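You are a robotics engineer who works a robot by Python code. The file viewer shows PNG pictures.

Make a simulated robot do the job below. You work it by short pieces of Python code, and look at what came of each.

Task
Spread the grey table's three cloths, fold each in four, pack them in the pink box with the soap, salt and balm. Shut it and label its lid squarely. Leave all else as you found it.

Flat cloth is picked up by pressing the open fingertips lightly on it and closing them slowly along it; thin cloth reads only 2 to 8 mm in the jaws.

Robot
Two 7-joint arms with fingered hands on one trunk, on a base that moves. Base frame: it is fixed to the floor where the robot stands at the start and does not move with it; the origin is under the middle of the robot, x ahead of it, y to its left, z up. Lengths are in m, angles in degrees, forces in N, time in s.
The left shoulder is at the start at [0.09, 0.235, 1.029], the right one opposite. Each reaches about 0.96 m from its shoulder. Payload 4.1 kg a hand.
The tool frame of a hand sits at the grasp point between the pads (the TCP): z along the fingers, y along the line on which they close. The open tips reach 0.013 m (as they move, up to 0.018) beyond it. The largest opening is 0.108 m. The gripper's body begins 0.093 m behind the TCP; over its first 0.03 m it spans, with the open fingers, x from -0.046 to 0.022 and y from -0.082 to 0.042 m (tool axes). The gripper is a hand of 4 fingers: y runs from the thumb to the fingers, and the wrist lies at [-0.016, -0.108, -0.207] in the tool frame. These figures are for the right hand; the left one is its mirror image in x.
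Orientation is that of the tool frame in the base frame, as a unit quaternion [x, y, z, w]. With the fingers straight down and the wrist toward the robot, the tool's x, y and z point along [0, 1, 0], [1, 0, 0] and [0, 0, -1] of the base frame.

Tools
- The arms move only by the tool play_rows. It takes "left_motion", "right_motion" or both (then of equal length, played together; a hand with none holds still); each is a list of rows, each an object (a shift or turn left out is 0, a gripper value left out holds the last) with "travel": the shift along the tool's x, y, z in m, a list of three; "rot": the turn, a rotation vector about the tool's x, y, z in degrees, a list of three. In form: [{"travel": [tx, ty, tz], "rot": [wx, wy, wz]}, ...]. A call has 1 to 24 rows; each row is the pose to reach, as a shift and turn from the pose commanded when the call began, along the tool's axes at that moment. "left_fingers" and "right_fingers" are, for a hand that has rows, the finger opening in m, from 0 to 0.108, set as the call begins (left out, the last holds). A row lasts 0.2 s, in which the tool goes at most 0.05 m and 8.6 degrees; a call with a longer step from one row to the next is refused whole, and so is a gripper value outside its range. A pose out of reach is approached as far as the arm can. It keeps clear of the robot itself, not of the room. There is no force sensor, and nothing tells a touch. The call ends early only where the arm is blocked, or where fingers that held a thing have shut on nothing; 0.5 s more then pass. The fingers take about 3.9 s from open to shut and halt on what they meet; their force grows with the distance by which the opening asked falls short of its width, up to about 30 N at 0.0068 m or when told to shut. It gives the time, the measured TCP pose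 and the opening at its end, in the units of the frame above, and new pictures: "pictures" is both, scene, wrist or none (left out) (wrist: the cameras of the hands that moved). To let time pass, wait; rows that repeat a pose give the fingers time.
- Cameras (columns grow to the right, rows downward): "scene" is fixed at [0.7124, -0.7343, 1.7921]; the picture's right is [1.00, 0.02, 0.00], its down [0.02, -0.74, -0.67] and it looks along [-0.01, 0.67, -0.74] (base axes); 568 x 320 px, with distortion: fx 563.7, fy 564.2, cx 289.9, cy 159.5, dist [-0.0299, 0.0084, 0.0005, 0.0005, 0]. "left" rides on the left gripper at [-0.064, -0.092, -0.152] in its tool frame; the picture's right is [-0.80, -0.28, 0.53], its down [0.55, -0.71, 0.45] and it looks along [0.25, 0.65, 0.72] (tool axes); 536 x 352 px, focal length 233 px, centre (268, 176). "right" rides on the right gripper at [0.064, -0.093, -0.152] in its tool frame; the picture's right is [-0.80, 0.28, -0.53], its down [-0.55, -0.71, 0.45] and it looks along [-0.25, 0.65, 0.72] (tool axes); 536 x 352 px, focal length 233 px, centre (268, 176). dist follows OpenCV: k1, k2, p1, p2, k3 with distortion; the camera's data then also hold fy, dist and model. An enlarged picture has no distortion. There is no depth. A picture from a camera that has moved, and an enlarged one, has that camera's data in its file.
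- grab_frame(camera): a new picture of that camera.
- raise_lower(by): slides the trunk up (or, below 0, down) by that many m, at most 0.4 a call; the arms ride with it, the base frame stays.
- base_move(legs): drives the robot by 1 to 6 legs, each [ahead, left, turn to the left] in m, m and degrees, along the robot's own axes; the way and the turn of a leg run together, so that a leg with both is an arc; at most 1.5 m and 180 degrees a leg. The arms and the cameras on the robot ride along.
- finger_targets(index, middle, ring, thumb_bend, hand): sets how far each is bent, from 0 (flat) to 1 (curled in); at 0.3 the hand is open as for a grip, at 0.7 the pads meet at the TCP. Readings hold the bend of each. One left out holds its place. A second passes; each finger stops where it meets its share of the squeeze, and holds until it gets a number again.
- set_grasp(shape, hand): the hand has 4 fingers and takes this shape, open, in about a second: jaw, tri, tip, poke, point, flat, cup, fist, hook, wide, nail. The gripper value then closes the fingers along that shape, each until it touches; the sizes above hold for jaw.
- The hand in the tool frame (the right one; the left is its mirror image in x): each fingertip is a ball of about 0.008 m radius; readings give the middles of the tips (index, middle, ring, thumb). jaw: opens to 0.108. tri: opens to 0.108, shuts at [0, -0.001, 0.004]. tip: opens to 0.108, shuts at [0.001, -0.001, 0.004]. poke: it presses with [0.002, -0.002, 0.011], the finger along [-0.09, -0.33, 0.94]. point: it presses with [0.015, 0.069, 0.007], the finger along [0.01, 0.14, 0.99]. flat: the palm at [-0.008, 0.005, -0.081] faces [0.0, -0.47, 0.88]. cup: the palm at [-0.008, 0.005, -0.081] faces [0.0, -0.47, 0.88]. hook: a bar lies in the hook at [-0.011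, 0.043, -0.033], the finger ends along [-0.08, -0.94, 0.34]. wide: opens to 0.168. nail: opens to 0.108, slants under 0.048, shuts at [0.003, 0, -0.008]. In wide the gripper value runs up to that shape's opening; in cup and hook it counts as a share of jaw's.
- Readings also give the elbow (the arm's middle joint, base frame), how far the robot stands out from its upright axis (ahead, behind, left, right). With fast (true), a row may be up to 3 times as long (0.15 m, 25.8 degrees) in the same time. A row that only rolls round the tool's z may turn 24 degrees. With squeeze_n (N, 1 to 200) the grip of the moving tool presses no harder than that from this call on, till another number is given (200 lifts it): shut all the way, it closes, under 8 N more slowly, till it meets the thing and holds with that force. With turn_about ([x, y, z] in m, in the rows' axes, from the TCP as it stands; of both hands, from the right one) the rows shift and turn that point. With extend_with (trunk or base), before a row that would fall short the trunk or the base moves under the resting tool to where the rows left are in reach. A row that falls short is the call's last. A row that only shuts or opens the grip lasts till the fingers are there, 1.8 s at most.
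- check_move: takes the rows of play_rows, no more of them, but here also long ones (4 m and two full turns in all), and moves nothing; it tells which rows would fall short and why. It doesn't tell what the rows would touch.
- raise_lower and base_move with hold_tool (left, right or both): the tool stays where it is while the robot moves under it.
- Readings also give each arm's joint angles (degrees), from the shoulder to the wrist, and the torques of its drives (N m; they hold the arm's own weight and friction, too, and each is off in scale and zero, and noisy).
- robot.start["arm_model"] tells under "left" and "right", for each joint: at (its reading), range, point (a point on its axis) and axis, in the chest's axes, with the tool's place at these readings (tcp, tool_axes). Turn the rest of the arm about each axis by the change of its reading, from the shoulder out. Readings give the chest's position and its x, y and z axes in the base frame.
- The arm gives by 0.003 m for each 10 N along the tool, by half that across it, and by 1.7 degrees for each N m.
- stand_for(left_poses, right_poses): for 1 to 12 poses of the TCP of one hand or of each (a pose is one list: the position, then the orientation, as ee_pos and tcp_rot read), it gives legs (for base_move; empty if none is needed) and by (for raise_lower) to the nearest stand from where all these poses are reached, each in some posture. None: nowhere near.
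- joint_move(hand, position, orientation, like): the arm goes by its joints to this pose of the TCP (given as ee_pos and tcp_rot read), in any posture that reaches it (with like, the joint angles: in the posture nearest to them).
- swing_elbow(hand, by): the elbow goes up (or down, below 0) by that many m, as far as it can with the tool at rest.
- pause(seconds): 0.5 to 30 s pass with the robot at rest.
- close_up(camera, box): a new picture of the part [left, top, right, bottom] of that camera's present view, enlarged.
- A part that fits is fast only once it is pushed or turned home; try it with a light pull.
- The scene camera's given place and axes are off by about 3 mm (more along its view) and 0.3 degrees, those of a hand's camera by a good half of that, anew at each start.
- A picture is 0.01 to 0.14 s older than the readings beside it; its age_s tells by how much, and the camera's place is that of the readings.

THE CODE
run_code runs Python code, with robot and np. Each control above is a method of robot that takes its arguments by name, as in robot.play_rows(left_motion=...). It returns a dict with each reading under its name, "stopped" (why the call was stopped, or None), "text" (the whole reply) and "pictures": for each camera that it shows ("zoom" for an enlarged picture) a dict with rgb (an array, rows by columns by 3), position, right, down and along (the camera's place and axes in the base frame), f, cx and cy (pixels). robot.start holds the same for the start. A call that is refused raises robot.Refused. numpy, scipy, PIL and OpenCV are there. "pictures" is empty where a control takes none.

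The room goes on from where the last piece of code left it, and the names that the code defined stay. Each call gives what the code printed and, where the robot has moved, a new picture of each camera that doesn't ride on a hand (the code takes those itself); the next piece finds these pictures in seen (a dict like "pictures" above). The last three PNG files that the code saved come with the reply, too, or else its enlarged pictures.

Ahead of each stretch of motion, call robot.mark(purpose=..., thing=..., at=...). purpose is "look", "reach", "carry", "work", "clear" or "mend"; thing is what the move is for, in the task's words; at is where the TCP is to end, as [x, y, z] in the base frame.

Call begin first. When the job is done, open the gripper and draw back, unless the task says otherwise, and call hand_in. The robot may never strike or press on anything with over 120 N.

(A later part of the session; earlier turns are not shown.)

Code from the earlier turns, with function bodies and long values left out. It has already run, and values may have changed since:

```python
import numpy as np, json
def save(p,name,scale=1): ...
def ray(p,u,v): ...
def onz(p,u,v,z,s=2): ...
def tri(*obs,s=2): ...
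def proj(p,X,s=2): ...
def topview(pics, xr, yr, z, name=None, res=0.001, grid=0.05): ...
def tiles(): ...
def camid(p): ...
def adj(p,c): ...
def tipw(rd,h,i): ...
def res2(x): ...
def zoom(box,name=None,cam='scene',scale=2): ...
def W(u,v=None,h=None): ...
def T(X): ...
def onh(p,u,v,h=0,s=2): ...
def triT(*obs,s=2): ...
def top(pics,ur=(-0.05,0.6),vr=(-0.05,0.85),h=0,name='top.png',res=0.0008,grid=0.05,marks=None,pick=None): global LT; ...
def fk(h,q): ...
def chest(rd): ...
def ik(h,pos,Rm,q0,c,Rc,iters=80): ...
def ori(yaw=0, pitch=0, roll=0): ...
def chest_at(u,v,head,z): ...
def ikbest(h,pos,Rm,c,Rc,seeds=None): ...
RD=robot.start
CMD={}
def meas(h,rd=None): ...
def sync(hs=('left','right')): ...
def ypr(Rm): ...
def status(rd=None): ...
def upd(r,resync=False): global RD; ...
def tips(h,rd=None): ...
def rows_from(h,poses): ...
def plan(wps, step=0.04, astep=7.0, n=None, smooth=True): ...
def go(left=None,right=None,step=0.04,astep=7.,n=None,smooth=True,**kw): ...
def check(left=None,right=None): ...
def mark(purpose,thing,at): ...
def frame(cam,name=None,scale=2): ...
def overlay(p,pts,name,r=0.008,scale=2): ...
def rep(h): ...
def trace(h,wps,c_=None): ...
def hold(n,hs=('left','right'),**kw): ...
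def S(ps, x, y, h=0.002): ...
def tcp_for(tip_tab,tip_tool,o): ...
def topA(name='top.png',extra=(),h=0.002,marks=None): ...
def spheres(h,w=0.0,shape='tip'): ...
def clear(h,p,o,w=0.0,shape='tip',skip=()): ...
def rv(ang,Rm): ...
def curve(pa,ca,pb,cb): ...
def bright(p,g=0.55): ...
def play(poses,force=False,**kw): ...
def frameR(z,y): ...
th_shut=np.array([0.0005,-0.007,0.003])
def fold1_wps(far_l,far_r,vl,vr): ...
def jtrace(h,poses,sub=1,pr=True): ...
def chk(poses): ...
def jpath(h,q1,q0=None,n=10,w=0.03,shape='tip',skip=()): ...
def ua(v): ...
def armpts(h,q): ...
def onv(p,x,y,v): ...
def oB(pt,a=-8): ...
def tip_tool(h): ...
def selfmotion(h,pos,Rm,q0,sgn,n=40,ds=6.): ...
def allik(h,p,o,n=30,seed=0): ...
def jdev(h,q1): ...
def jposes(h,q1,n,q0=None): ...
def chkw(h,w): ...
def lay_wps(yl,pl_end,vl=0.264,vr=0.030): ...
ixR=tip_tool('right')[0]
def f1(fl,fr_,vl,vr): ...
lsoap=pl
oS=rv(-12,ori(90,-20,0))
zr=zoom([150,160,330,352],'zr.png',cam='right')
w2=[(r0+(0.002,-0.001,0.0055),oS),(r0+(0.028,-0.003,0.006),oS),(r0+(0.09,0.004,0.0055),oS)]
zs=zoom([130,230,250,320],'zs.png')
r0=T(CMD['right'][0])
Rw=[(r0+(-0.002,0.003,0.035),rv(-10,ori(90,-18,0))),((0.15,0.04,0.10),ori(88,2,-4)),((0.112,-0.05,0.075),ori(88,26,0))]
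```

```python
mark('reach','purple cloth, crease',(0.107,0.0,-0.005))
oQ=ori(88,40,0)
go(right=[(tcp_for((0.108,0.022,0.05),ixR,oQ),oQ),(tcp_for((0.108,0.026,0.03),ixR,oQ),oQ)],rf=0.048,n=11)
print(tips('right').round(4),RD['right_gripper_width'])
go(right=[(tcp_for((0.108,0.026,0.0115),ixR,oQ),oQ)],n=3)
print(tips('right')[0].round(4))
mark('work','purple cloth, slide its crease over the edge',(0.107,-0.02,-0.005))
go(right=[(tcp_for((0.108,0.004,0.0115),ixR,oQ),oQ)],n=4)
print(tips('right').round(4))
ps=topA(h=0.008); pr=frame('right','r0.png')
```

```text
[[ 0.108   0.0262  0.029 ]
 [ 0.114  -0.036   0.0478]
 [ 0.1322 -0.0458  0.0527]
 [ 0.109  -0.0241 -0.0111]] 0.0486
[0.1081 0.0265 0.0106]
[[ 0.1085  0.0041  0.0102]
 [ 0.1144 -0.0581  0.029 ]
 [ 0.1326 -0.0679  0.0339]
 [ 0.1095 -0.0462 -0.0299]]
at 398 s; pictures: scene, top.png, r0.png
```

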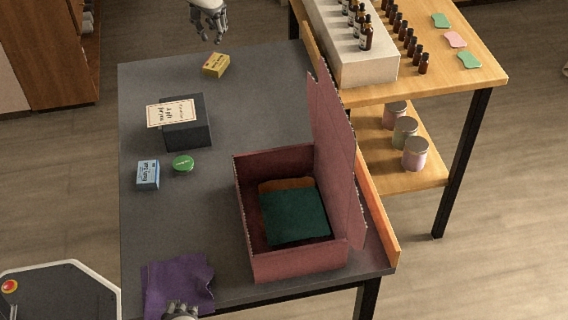

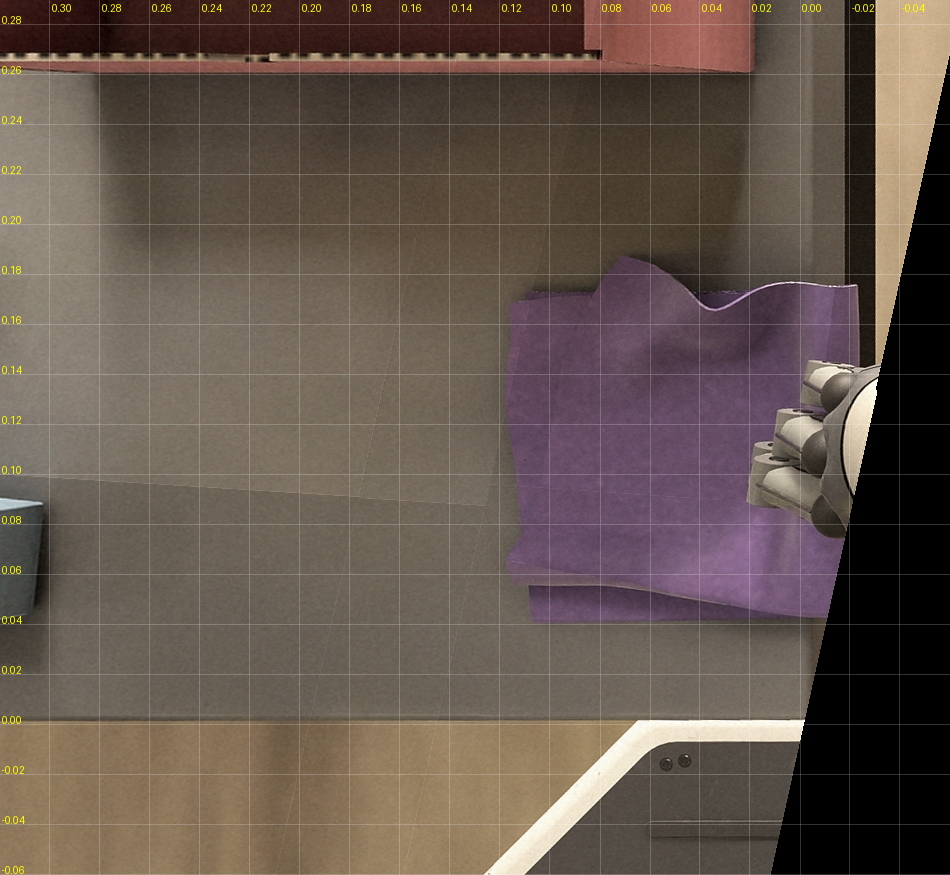

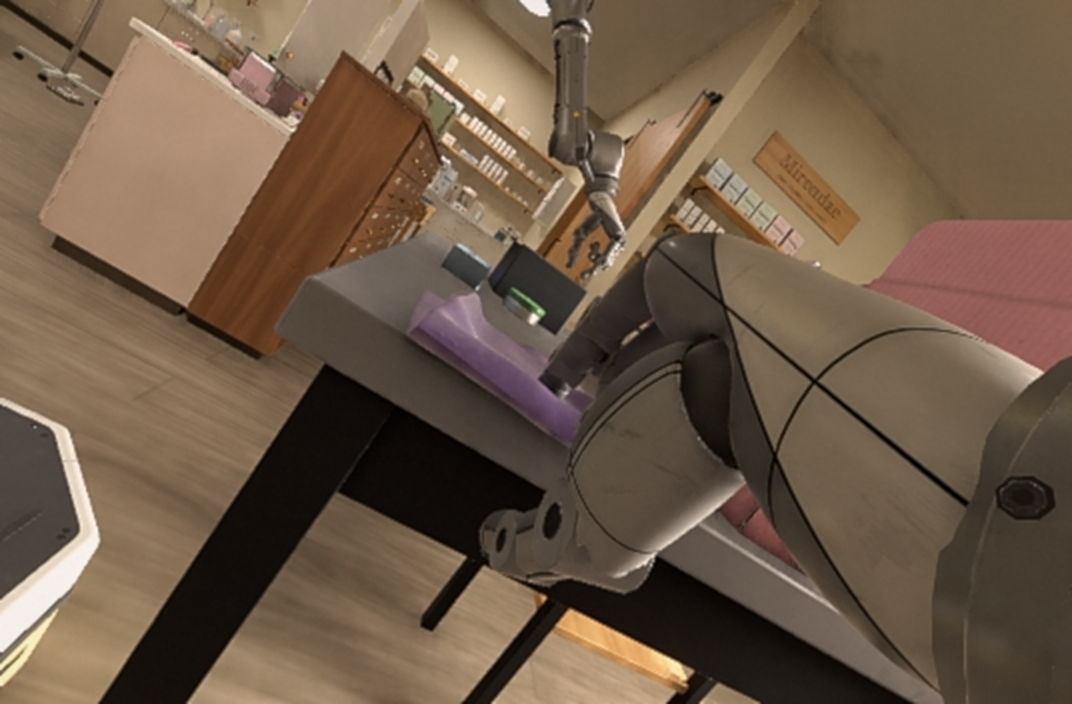

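```python
mark('reach','purple cloth, crease',(0.109,-0.007,0.005))
r0=T(CMD['right'][0]); oE=ori(88,48,0); pR=tcp_for((0.1095,-0.0108,-0.003),th_shut,oE)
ps_=plan({'right':[(r0*0.6+pR*0.4+(0,0,0.005),ori(88,43,0)),(pR,oE)]},n=8); ps_['right']+=[ps_['right'][-1]]*3
play(ps_,rf=0,squeeze_n=15)
print(tips('right')[[0,3]],RD['right_gripper_width'])
mark('carry','folded purple cloth',(0.362,0.15,0.045))
Rw=[((0.109,-0.006,0.035),ori(88,43,0)),((0.111,0.018,0.095),ori(89,24,0)),((0.12,0.05,0.16),ori(90,8,0)),((0.16,0.10,0.235),ori(90,2,0))]
go(right=Rw,step=[.015,.022,.03,.04],astep=7)
status()
pr=frame('right','r0.png'); pl=frame('left','l0.png'); z=zoom([110,130,290,300],'z0.png')
```

```text
[[ 0.1099  0.0048  0.0099]
 [ 0.1088 -0.0088 -0.0026]] 0.0
t 404.0 stopped None
  left T [0.2652 0.7008 0.1104] ypr [-32.5  -0.2   0.5] err [0.0002 0.0008 0.0004] w 0.0177 tip q [75.9, 74.0, -121.4, 95.7, 40.0, -0.6, 53.6]
  right T [0.1609 0.0996 0.2333] ypr [90.1  2.3  0.1] err [ 0.0009 -0.0004 -0.0017] w 0.0 tip q [63.1, 70.6, -77.2, 98.8, -56.2, 49.8, 112.3]
at 405 s; pictures: scene, r0.png, l0.png, z0.png
```

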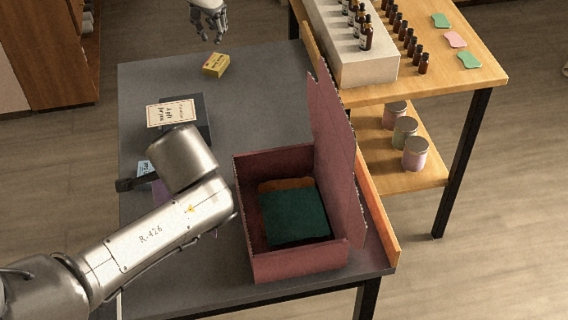

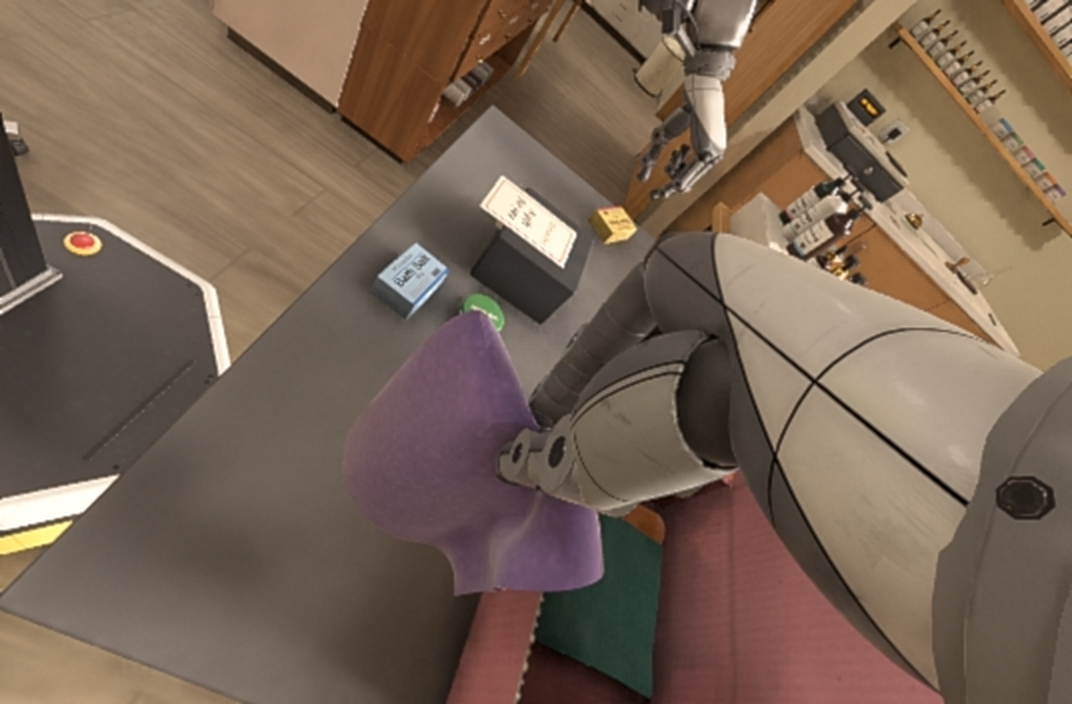

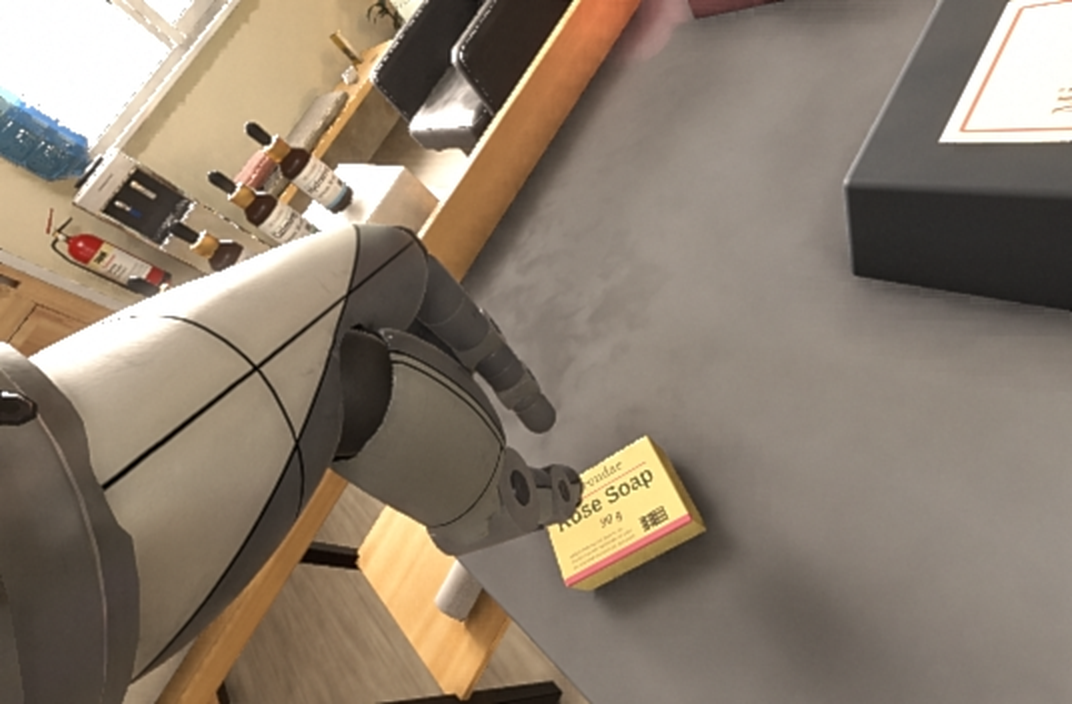

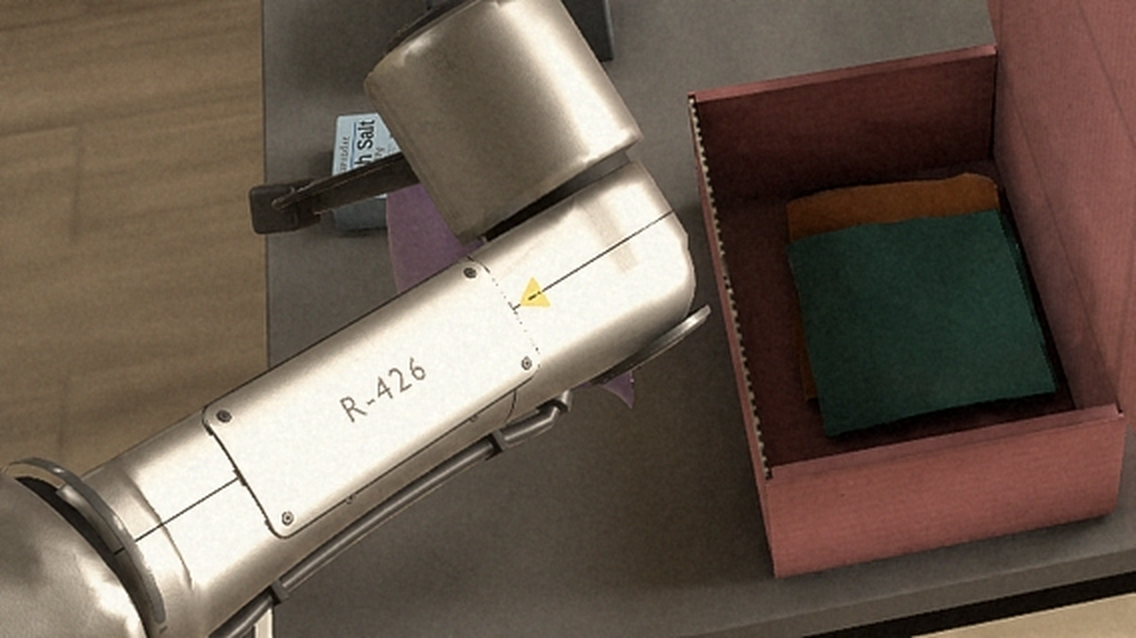

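```python
def onsph(p,x,y,c,r):
    o=T(p['position']); d=onh(p,x,y,0.0)-o; d/=np.linalg.norm(d); b=d@(c-o); D=b*b-((c-o)@(c-o)-r*r)
    if D<0: return ('miss',round(np.sqrt(r*r-D),3),(o+b*d).round(3))
    return [(o+(b+s*np.sqrt(D))*d).round(3) for s in (-1,1)]
pin=tips('right')[[0,3]].mean(0); print(pin)
print('near top',onsph(pr,478,312,pin,0.069)); print('far top',onsph(pr,602,575,pin,0.069),onsph(pr,598,515,pin,0.069))
print('far bottom',triT((pr,456,596),(z,633,408)))
print('near edge'); curve(z,[(390,192),(388,225),(395,280)],pr,[(478,312),(440,322),(400,372),(365,410),(345,450),(345,490),(365,520),(400,540),(440,548)])
zr=zoom([160,140,330,310],'zr.png',cam='right')
```

```text
[0.1594 0.1028 0.2294]
near top [array([0.11 , 0.101, 0.278]), array([0.118, 0.158, 0.221])]
far top [array([0.178, 0.051, 0.271]), array([0.221, 0.078, 0.212])] [array([0.165, 0.059, 0.283]), array([0.222, 0.109, 0.2  ])]
far bottom (array([0.2028, 0.0737, 0.1044]), [0.0006, 0.0006])
near edge
   (390, 192) [0.1073 0.1401 0.2223] 0.0001 21
   (388, 225) [0.1044 0.1256 0.2154] 0.0001 37
   (395, 280) [0.1022 0.1127 0.1896] 0.0 62
at 405 s; pictures: zr.png
```

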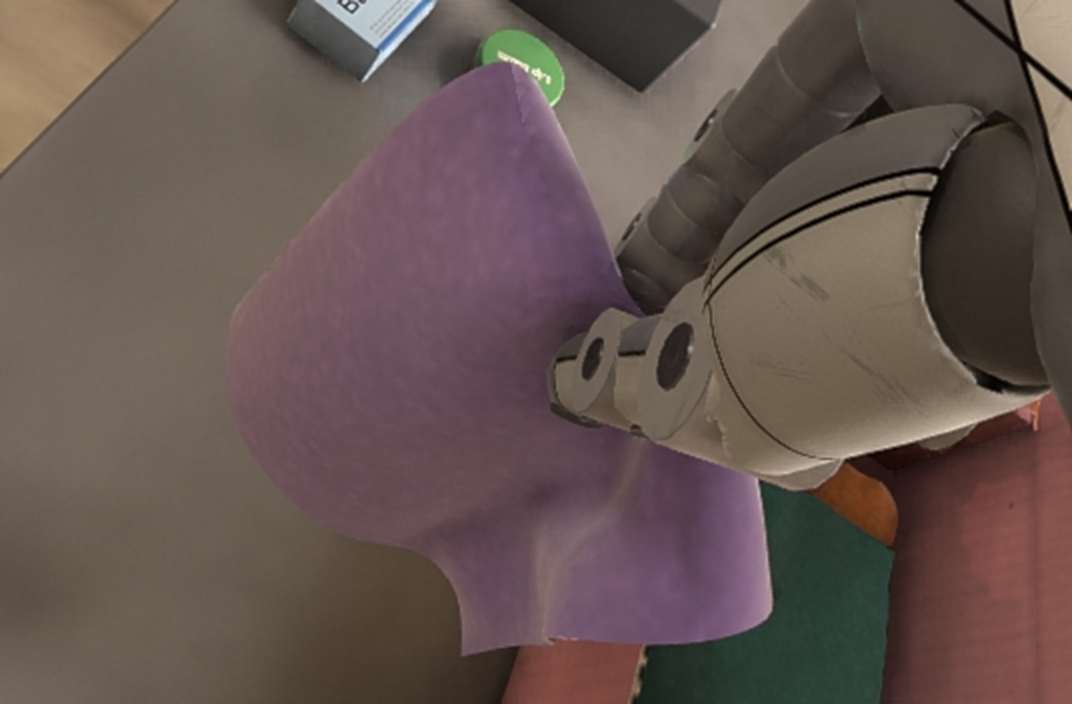

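```python
def oB(pt,a=-14,yw=112): return rv(a,ori(yw,pt,0))
Rw=[((0.255,0.17,0.258),oB(2,-6,104)),((0.345,0.228,0.245),oB(2,-12,111)),((0.356,0.250,0.205),oB(2,-13)),((0.356,0.252,0.176),oB(2,-13))]
R2=[((0.358,0.246,0.158),oB(3,-13)),((0.360,0.216,0.139),oB(6)),((0.361,0.181,0.112),oB(9)),((0.362,0.156,0.078),oB(10)),((0.362,0.143,0.05),oB(10))]
cl=[clear('right',p,o,0.0)[0] for p,o in Rw+R2]; print(cl)
ps_=plan({'right':Rw+R2},step=0.03); t=chk(ps_); print(t); _=jtrace('right',ps_['right'],4)
assert t.startswith('every') and min(c[0] for c in cl)>0.012
go(right=Rw,step=[.04,.035,.025,.015])
status()
pr=frame('right','r0.png'); z=zoom([200,110,380,290],'z0.png')
```

```text
[(0.136, 'lid', 12), (0.057, 'lid', 12), (0.035, 'lid', 13), (0.022, 'lid', 13), (0.014, 'lid', 13), (0.01, 'lid', 13), (0.003, 'lid', 13), (0.001, 'lid', 13), (0.001, 'lid', 13)]
right hand would fall short: row 16 (row 16: joint 3 at its end (1 is at the shoulder); short by 0.007 m and 0.0 degrees; another posture of the arm r
    [ 66.  66. -78.  94. -55.  52. 110.] 0.000
    [ 74.  49. -79.  71. -53.  62.  95.] 0.000
    [ 75.  31. -78.  45. -55.  66.  80.] 0.000
    [ 66.  28. -74.  31. -50.  70.  62.] 0.000
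Traceback (most recent call last):
  File "code175", line 6, in <module>
    assert t.startswith('every') and min(c[0] for c in cl)>0.012
           ^^^^^^^^^^^^^^^^^^^^^^^^^^^^^^^^^^^^^^^^^^^^^^^^^^^^^
AssertionError
at 405 s; pictures: scene
```

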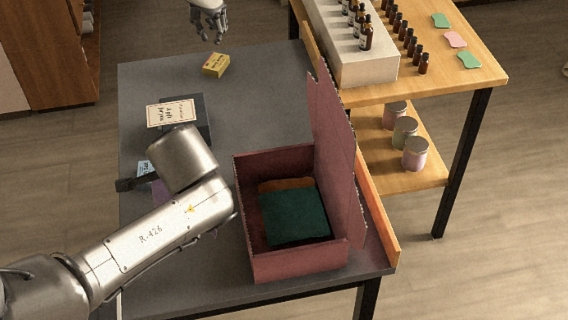

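```python
for a,pe,yw in [(-20,6,112),(-22,8,112),(-19,4,110)]:
    R2=[((0.358,0.246,0.158),oB(2,-15,yw)),((0.360,0.216,0.139),oB(pe*.6,a+2,yw)),((0.361,0.181,0.112),oB(pe*.9,a,yw)),((0.362,0.156,0.078),oB(pe,a,yw)),((0.362,0.143,0.05),oB(pe,a,yw))]
    cl=[clear('right',p,o,0.0)[0] for p,o in R2]; print(a,pe,yw,cl,clear('right',*R2[-1],0.018))
    ps_=plan({'right':Rw+R2},step=0.03); print(chk(ps_))
```

```text
-20 6 112 [(0.023, 'lid', 13), (0.029, 'lid', 13), (0.031, 'lid', 13), (0.029, 'lid', 13), (0.029, 'lid', 13)] [(0.029, 'lid', 13), (0.029, 'wings', 13)]
every row is in reach
-22 8 112 [(0.023, 'lid', 13), (0.034, 'lid', 13), (0.035, 'lid', 13), (0.032, 'lid', 13), (0.032, 'lid', 13)] [(0.032, 'lid', 13), (0.032, 'wings', 13)]
every row is in reach
-19 4 110 [(0.026, 'lid', 13), (0.031, 'lid', 13), (0.035, 'lid', 13), (0.033, 'lid', 13), (0.033, 'lid', 13)] [(0.033, 'lid', 13), (0.033, 'wings', 13)]
every row is in reach
at 405 s; pictures: scene
```

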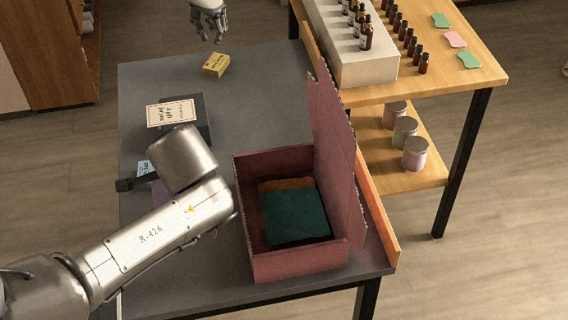

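```python
go(right=Rw,step=[.04,.035,.025,.015])
status()
pr=frame('right','r0.png'); z=zoom([200,110,380,290],'z0.png')
```

```text
t 408.7 stopped None
  left T [0.2654 0.7014 0.1101] ypr [-32.5  -0.2   0.5] err [0.0004 0.0014 0.0001] w 0.0177 tip q [75.8, 74.2, -121.2, 95.9, 39.9, -0.7, 53.6]
  right T [0.3555 0.2528 0.1749] ypr [112.   -2.9 -11.9] err [-0.0005  0.0008 -0.0011] w 0.0 tip q [72.7, 29.7, -78.5, 43.9, -55.1, 64.4, 78.2]
at 409 s; pictures: scene, r0.png, z0.png
```

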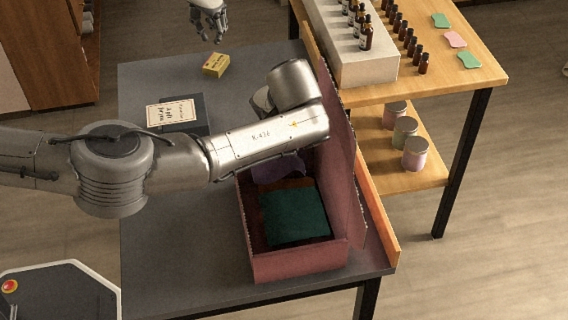

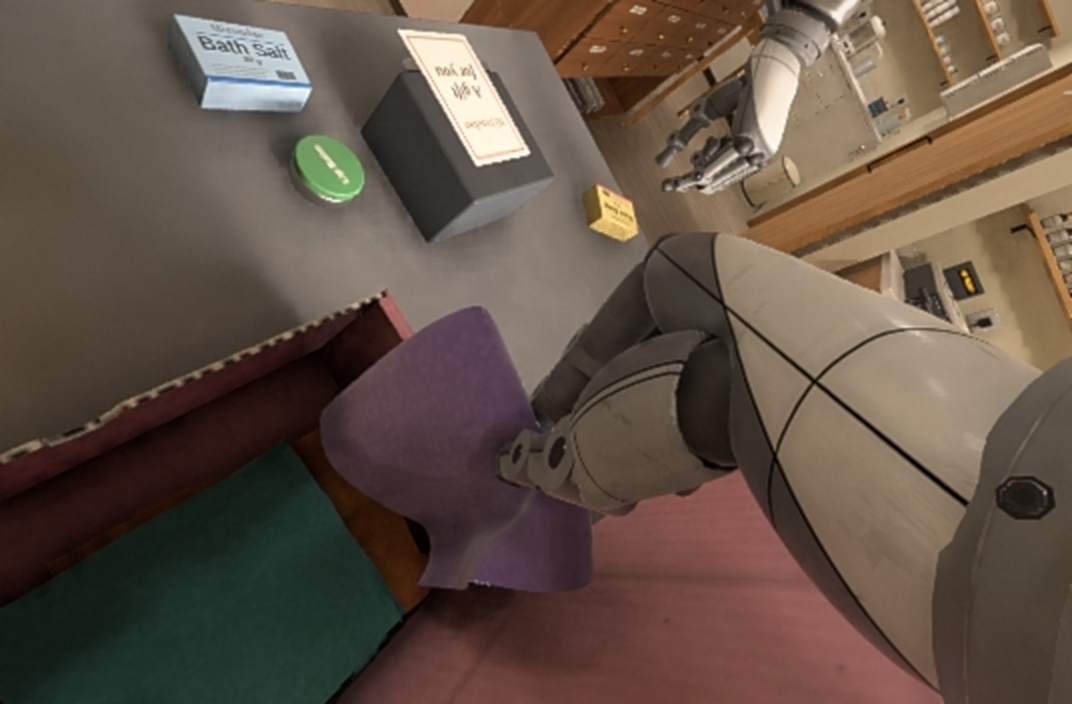

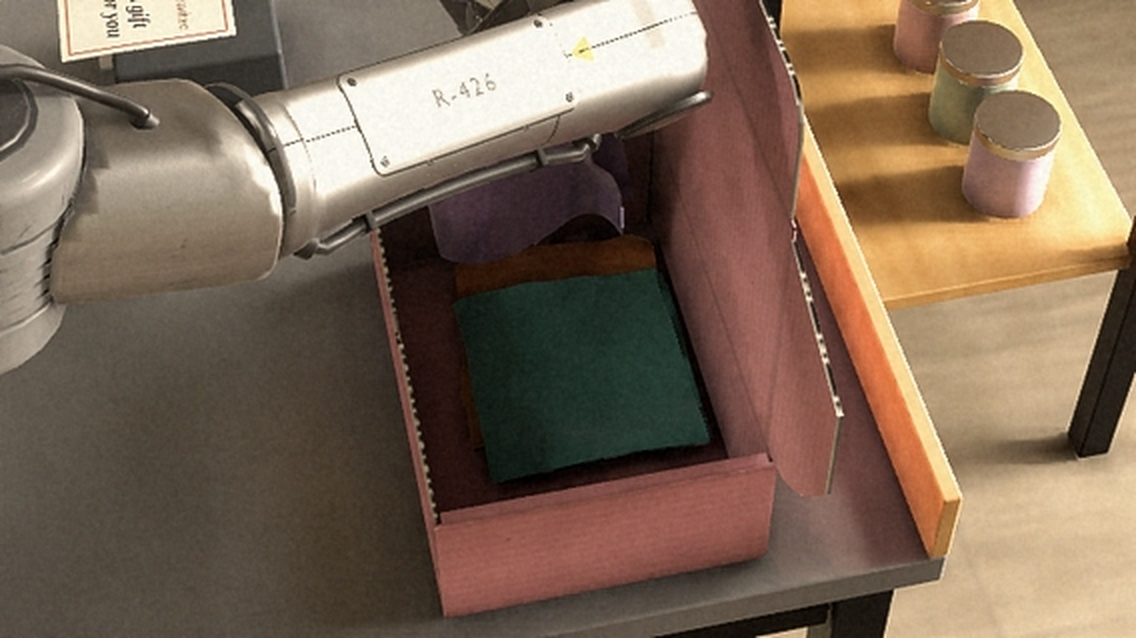

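```python
a,pe,yw=-20,6,112
R2=[((0.359,0.245,0.157),oB(2,-15,yw)),((0.362,0.214,0.137),oB(pe*.6,a+2,yw)),((0.364,0.179,0.109),oB(pe*.9,a,yw)),((0.365,0.154,0.075),oB(pe,a,yw)),((0.365,0.141,0.048),oB(pe,a,yw))]
go(right=R2,step=[.012,.016,.018,.016,.012])
status()
pr=frame('right'); b_=bright(pr,2.2); save(b_ if isinstance(b_,dict) else dict(pr,rgb=b_),'r0.png',2); z=zoom([200,110,380,290],'z0.png')
```

```text
t 411.7 stopped None
  left T [0.2654 0.7014 0.11  ] ypr [-32.5  -0.2   0.5] err [0.0004 0.0014 0.    ] w 0.0177 tip q [75.8, 74.2, -121.2, 95.8, 39.9, -0.7, 53.6]
  right T [0.3655 0.1416 0.0466] ypr [112.7  -1.6 -18.6] err [ 0.0005  0.0006 -0.0014] w 0.0 tip q [59.2, 29.4, -73.9, 29.7, -50.7, 63.1, 50.7]
at 412 s; pictures: scene, r0.png, z0.png
```

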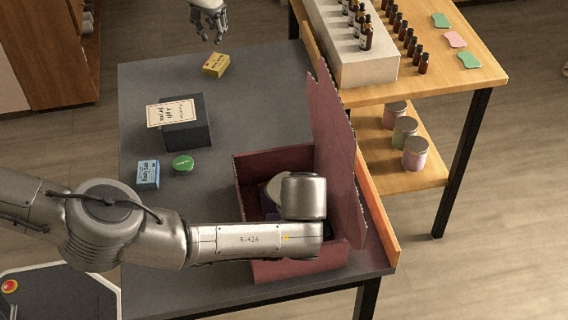

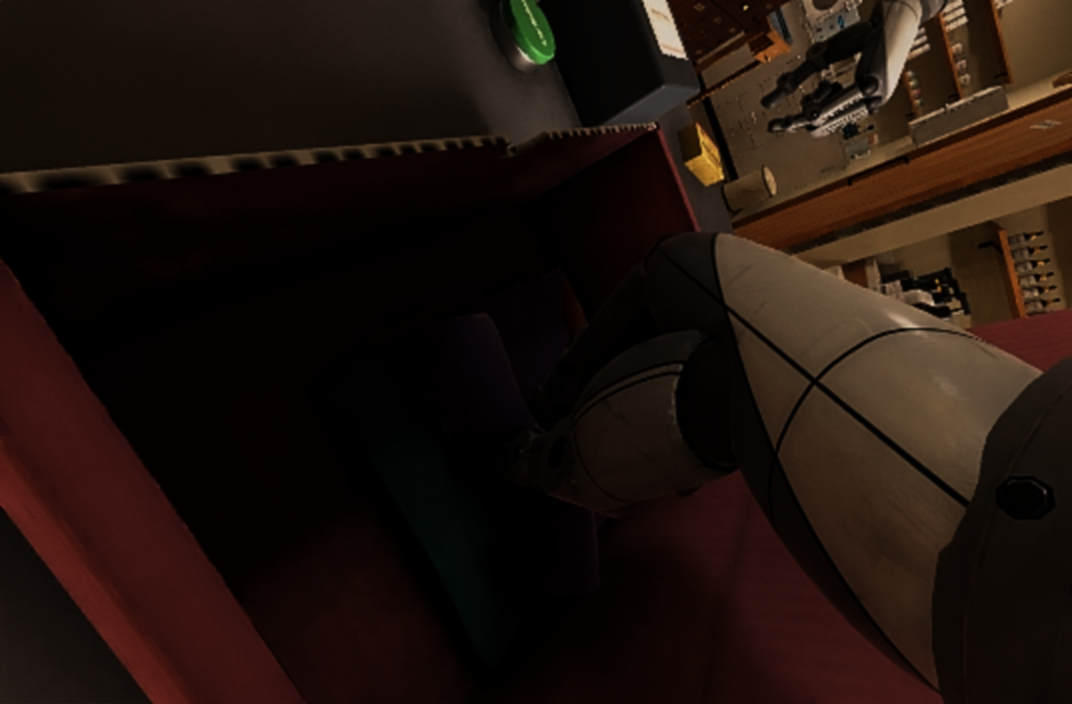

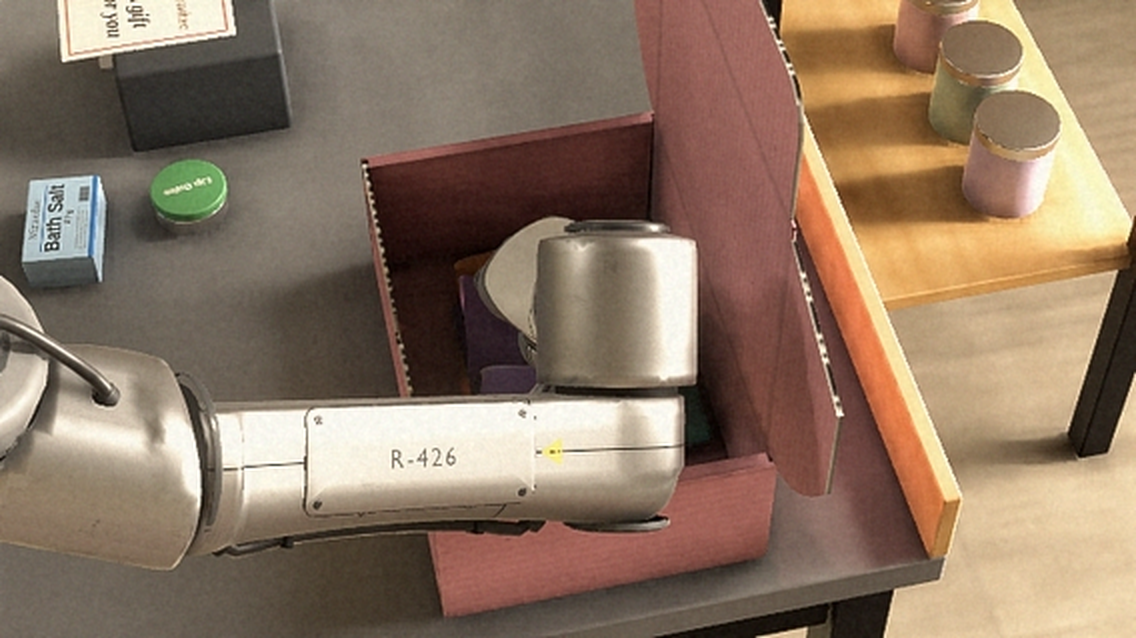

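```python
zr=zoom([140,110,380,352],cam='right'); b_=bright(zr,0.5); save(b_ if isinstance(b_,dict) else dict(zr,rgb=b_),'r0.png',2)
zs=zoom([245,165,335,250]); b_=bright(zs,0.6); save(b_ if isinstance(b_,dict) else dict(zs,rgb=b_),'z0.png',2)
pin=tips('right')[[0,3]].mean(0); print(pin); print(onsph(pr,488,314,pin,0.069),onsph(pr,600,585,pin,0.069))
```

```text
[0.3642 0.1443 0.0422]
[array([0.308, 0.122, 0.076]), array([0.314, 0.185, 0.019])] [array([0.389, 0.1  , 0.089]), array([0.433, 0.14 , 0.049])]
at 412 s; pictures: r0.png, z0.png
```

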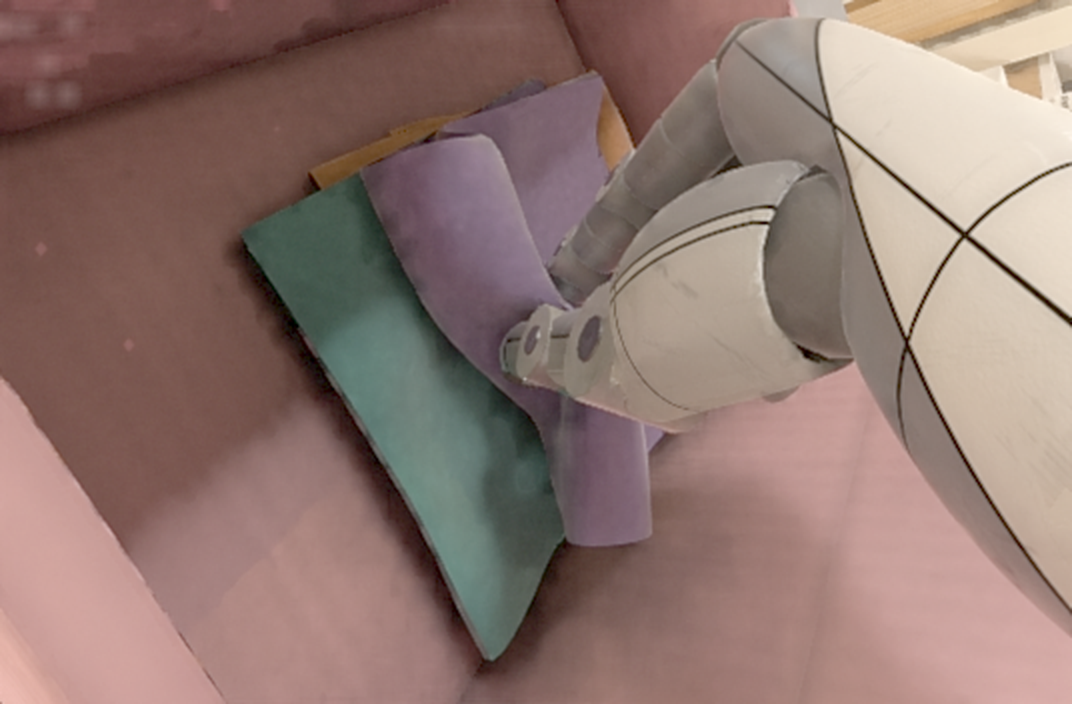

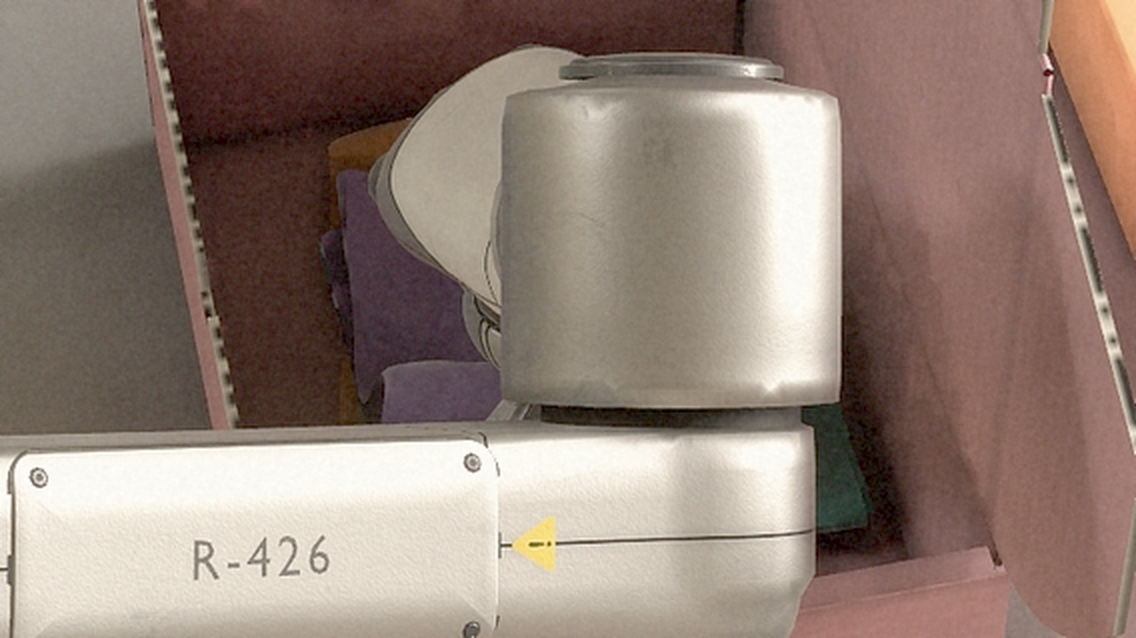

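```python
w=[((0.364,0.119,0.047),oB(15,-23,108))]
w2=[((0.362,0.104,0.060),oB(13,-22,108)),((0.352,0.108,0.11),oB(6,-18,104)),((0.30,0.15,0.185),ori(88,4,-8))]
cl=[clear('right',p,o,0.018)[0] for p,o in w+w2]; print(cl); t=chk(plan({'right':w+w2})); print(t)
assert t.startswith('every') and min(c[0] for c in cl)>0.008
go(right=w,n=4)
zr=zoom([140,110,380,352],cam='right'); b_=bright(zr,0.5); save(b_ if isinstance(b_,dict) else dict(zr,rgb=b_),'r0.png',2)
```

```text
[(0.015, 'boxR', 7), (0.011, 'boxR', 6), (0.042, 'boxR', 5), (0.082, 'boxF', 4)]
every row is in reach
at 414 s; pictures: scene, r0.png
```

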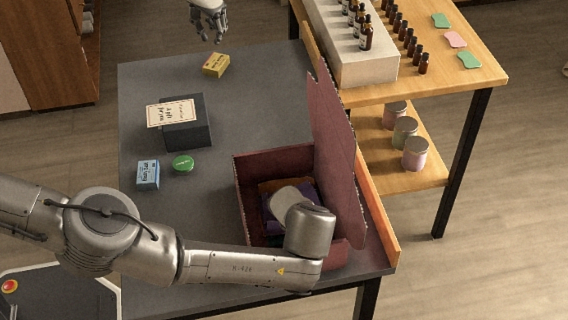

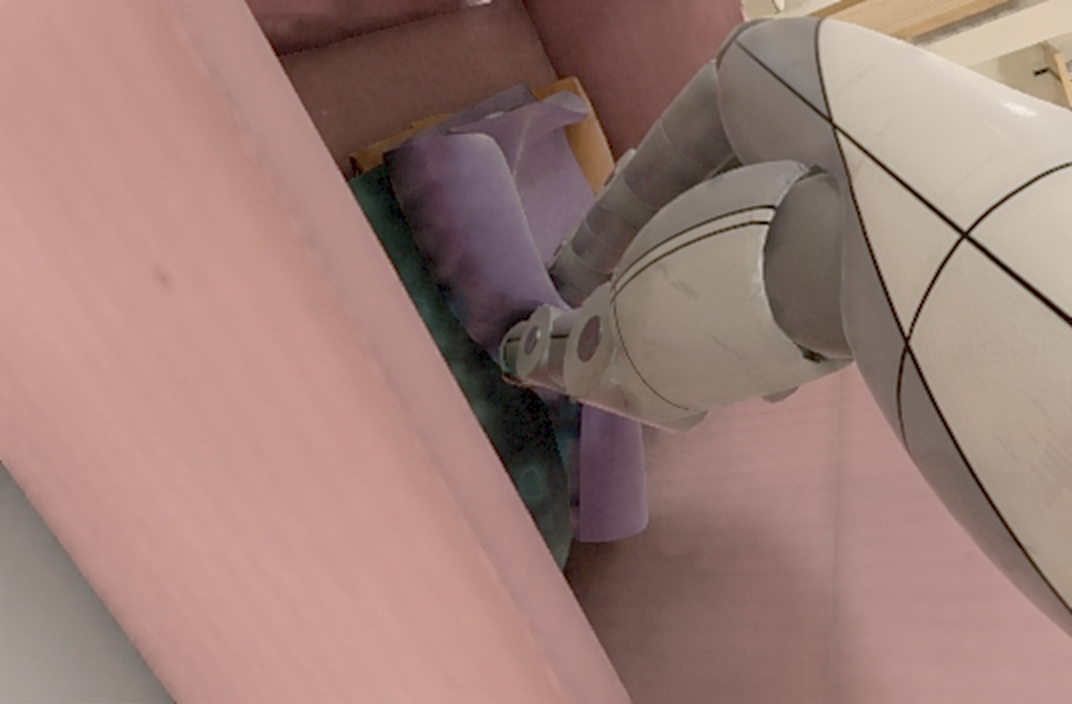

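```python
mark('clear','folded purple cloth',(0.20,0.22,0.20))
hold(3,hs=('right',),rf=0.018)
go(right=w2+[((0.19,0.22,0.19),ori(60,0,0))],step=[.010,.025,.04,.045])
status()
zs=zoom([225,150,365,270]); b_=bright(zs,0.65); save(b_ if isinstance(b_,dict) else dict(zs,rgb=b_),'z0.png',2)
pr=frame('right','r0.png')
```

```text
t 419.1 stopped None
  left T [0.2655 0.7012 0.11  ] ypr [-32.5  -0.2   0.5] err [0.0005 0.0012 0.    ] w 0.0177 tip q [76.3, 74.2, -121.8, 96.0, 40.1, -0.6, 53.7]
  right T [0.1905 0.2205 0.1884] ypr [60.4 -0.1  0.5] err [ 0.0005  0.0005 -0.0016] w 0.0208 tip q [100.2, 49.8, -127.8, 101.8, -61.9, 4.7, 163.9]
at 419 s; pictures: scene, z0.png, r0.png
```

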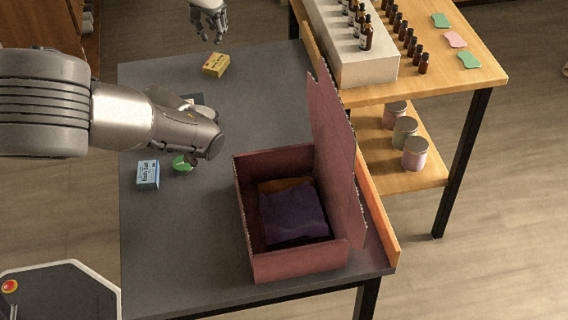

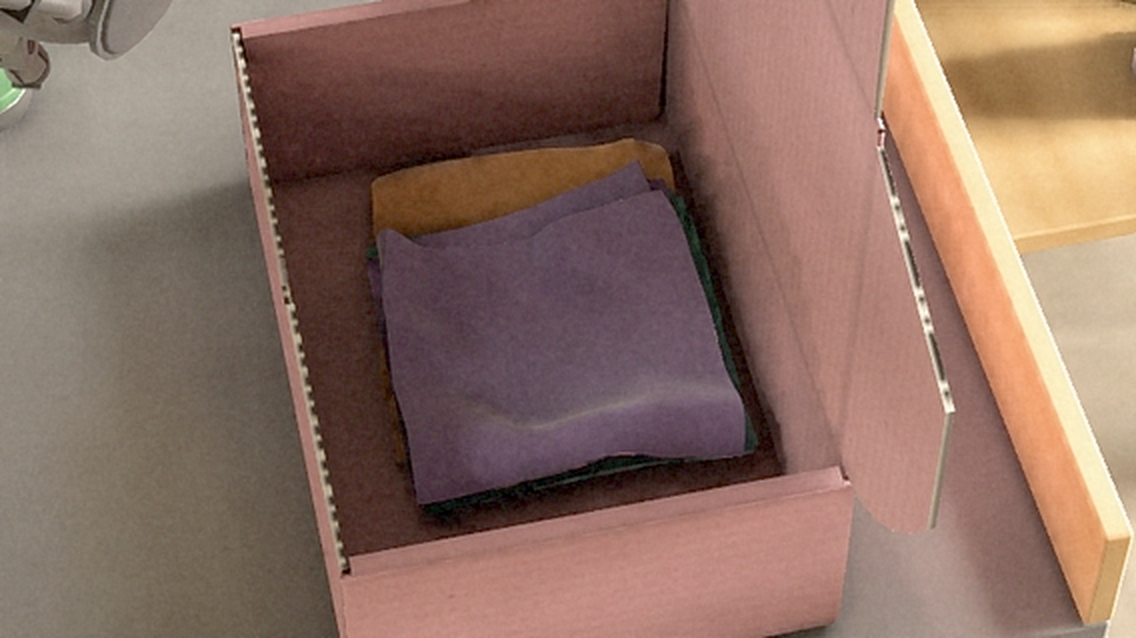

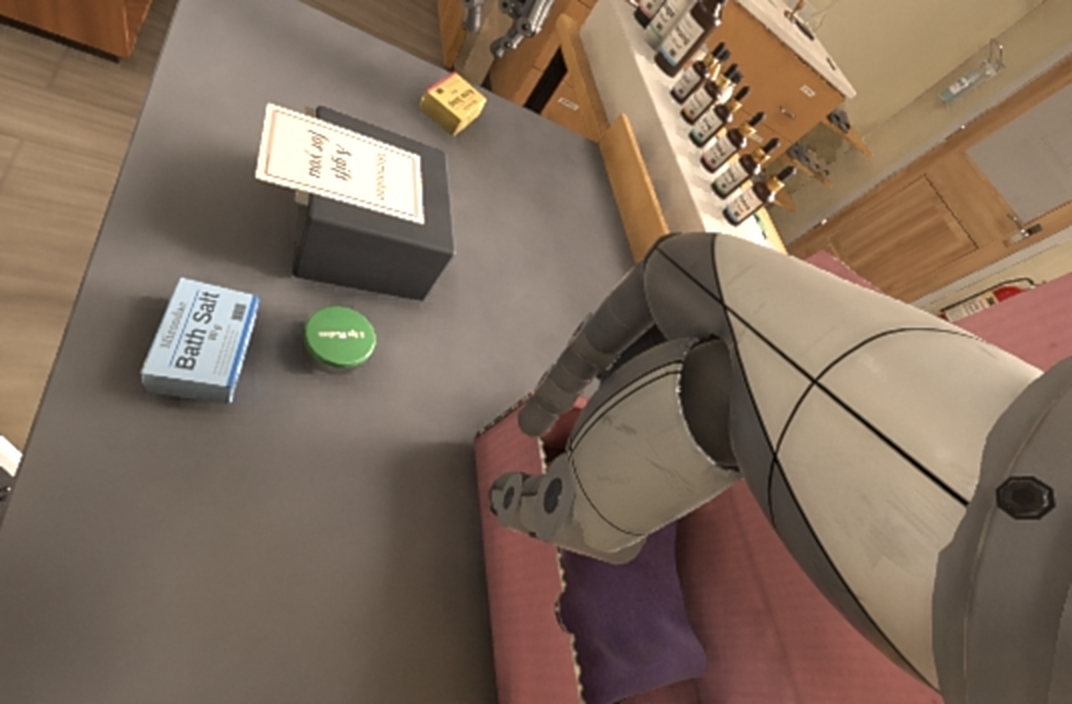

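```python
zb=zoom([60,130,200,210],'zb.png',cam='right'); zs2=zoom([130,150,200,195],'zs2.png')
print('purple far right',triT((pr,705,672),(zs,745,449)),'near right',triT((pr,590,701),(zs,418,503)))
for px in [(418,503),(745,449),(660,190),(380,232),(640,162)]: print(onh(zs,*px,0.028).round(3))
print([onh(lsoap,*px,0.025).round(4) for px in [(646,436),(693,521),(566,587)]])
```

```text
purple far right (array([0.4283, 0.0893, 0.03  ]), [0.0018, 0.0018]) near right (array([0.3046, 0.0947, 0.0329]), [0.0074, 0.0074])
[0.299 0.092 0.028]
[0.427 0.089 0.028]
[0.426 0.222 0.028]
[0.308 0.226 0.028]
[0.422 0.239 0.028]
[array([0.2733, 0.6684, 0.025 ]), array([0.2306, 0.6945, 0.025 ]), array([0.271 , 0.7579, 0.025 ])]
at 419 s; pictures: zb.png, zs2.png
```

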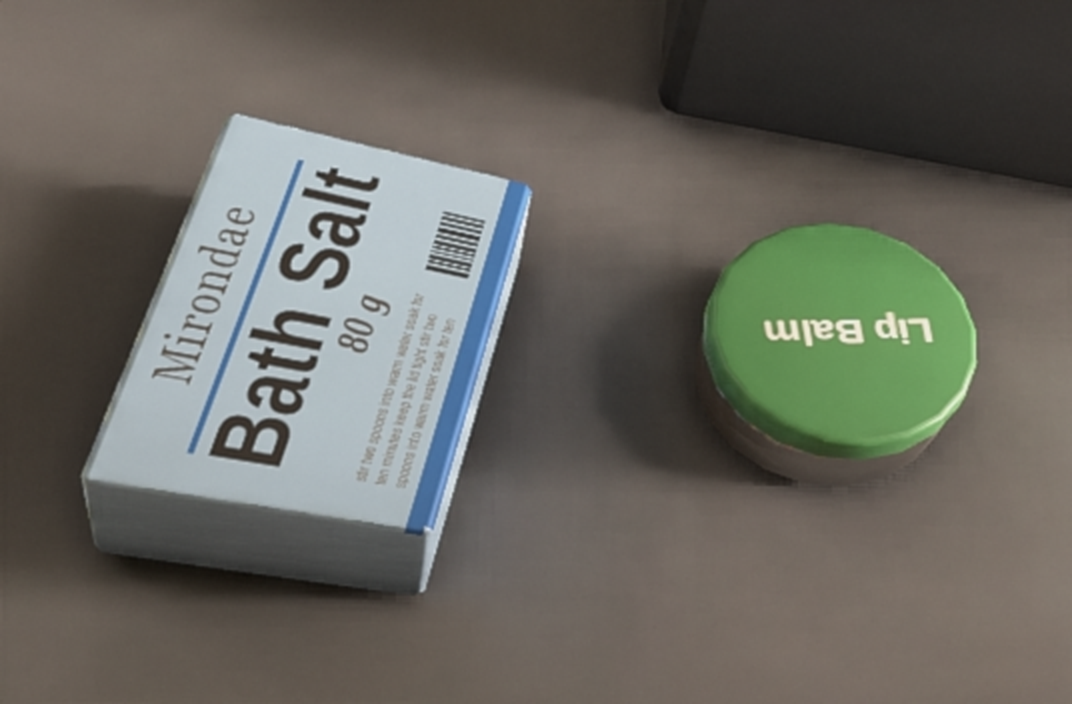

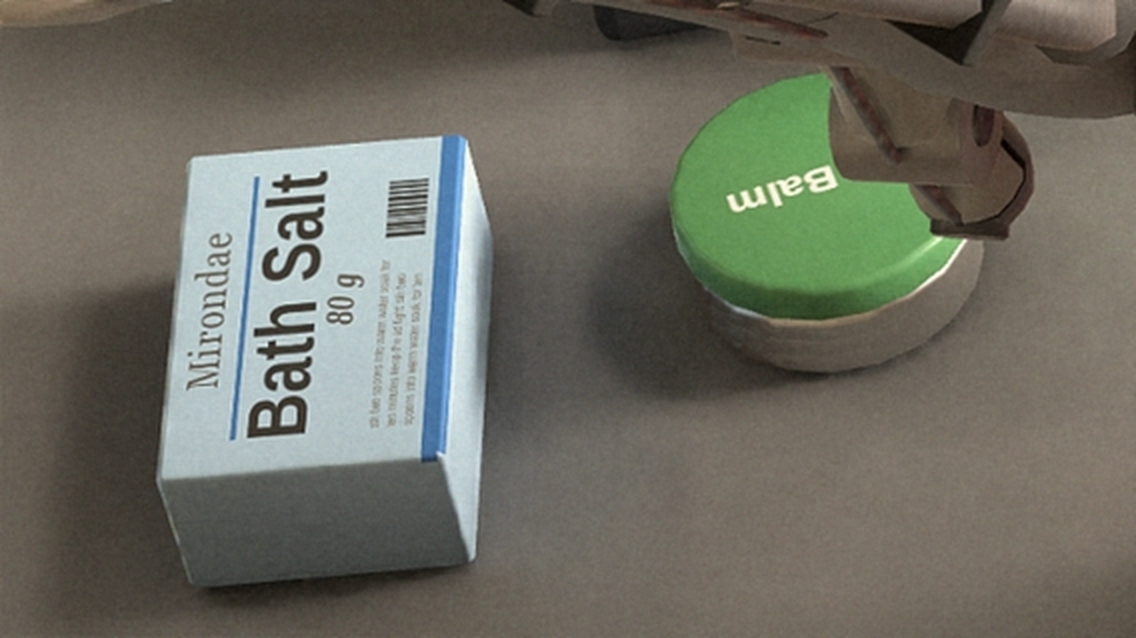

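```python
for a,b in [((235,115),(190,159)),((530,187),(464,135)),((427,532),(441,456)),((84,474),(159,480))]: print(triT((zb,*a),(zs2,*b)))
print('bottom',onh(zb,97,552,0),onh(zb,423,593,0),onh(zs2,193,585,0),onh(zs2,473,560,0))
print('balm m',triT((zb,768,330),(zs2,730,205)))
pts=np.array([onh(zb,*px,0.022) for px in [(833,223),(905,243),(965,300),(975,365),(705,320),(735,262),(780,232)]])
A_=np.c_[2*pts[:,:2],np.ones(len(pts))]; s=np.linalg.lstsq(A_,(pts[:,:2]**2).sum(1),rcond=None)[0]; print('balm c',s[:2],np.sqrt(s[2]+s[0]**2+s[1]**2))
pts=np.array([onh(zs2,*px,0.0) for px in [(730,335),(770,362),(830,372),(900,356),(950,320),(975,275)]])
A_=np.c_[2*pts[:,:2],np.ones(len(pts))]; s=np.linalg.lstsq(A_,(pts[:,:2]**2).sum(1),rcond=None)[0]; print('balm base',s[:2],np.sqrt(s[2]+s[0]**2+s[1]**2))
```

```text
(array([0.0534, 0.3712, 0.0384]), [0.0001, 0.0001])
(array([0.0958, 0.369 , 0.0355]), [0.0008, 0.0008])
(array([0.0883, 0.3035, 0.0333]), [0.0005, 0.0005])
(array([0.0452, 0.3087, 0.033 ]), [0.0001, 0.0001])
bottom [0.0443 0.3102 0.    ] [0.0884 0.3064 0.    ] [0.044  0.3147 0.    ] [0.0881 0.3101 0.    ]
balm m (array([0.1363, 0.3515, 0.0277]), [0.0007, 0.0007])
balm c [0.1508 0.356 ] 0.024536319916994762
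balm base [0.1517 0.359 ] 0.021873536251748822
at 419 s; pictures: none, as the robot has not moved
```

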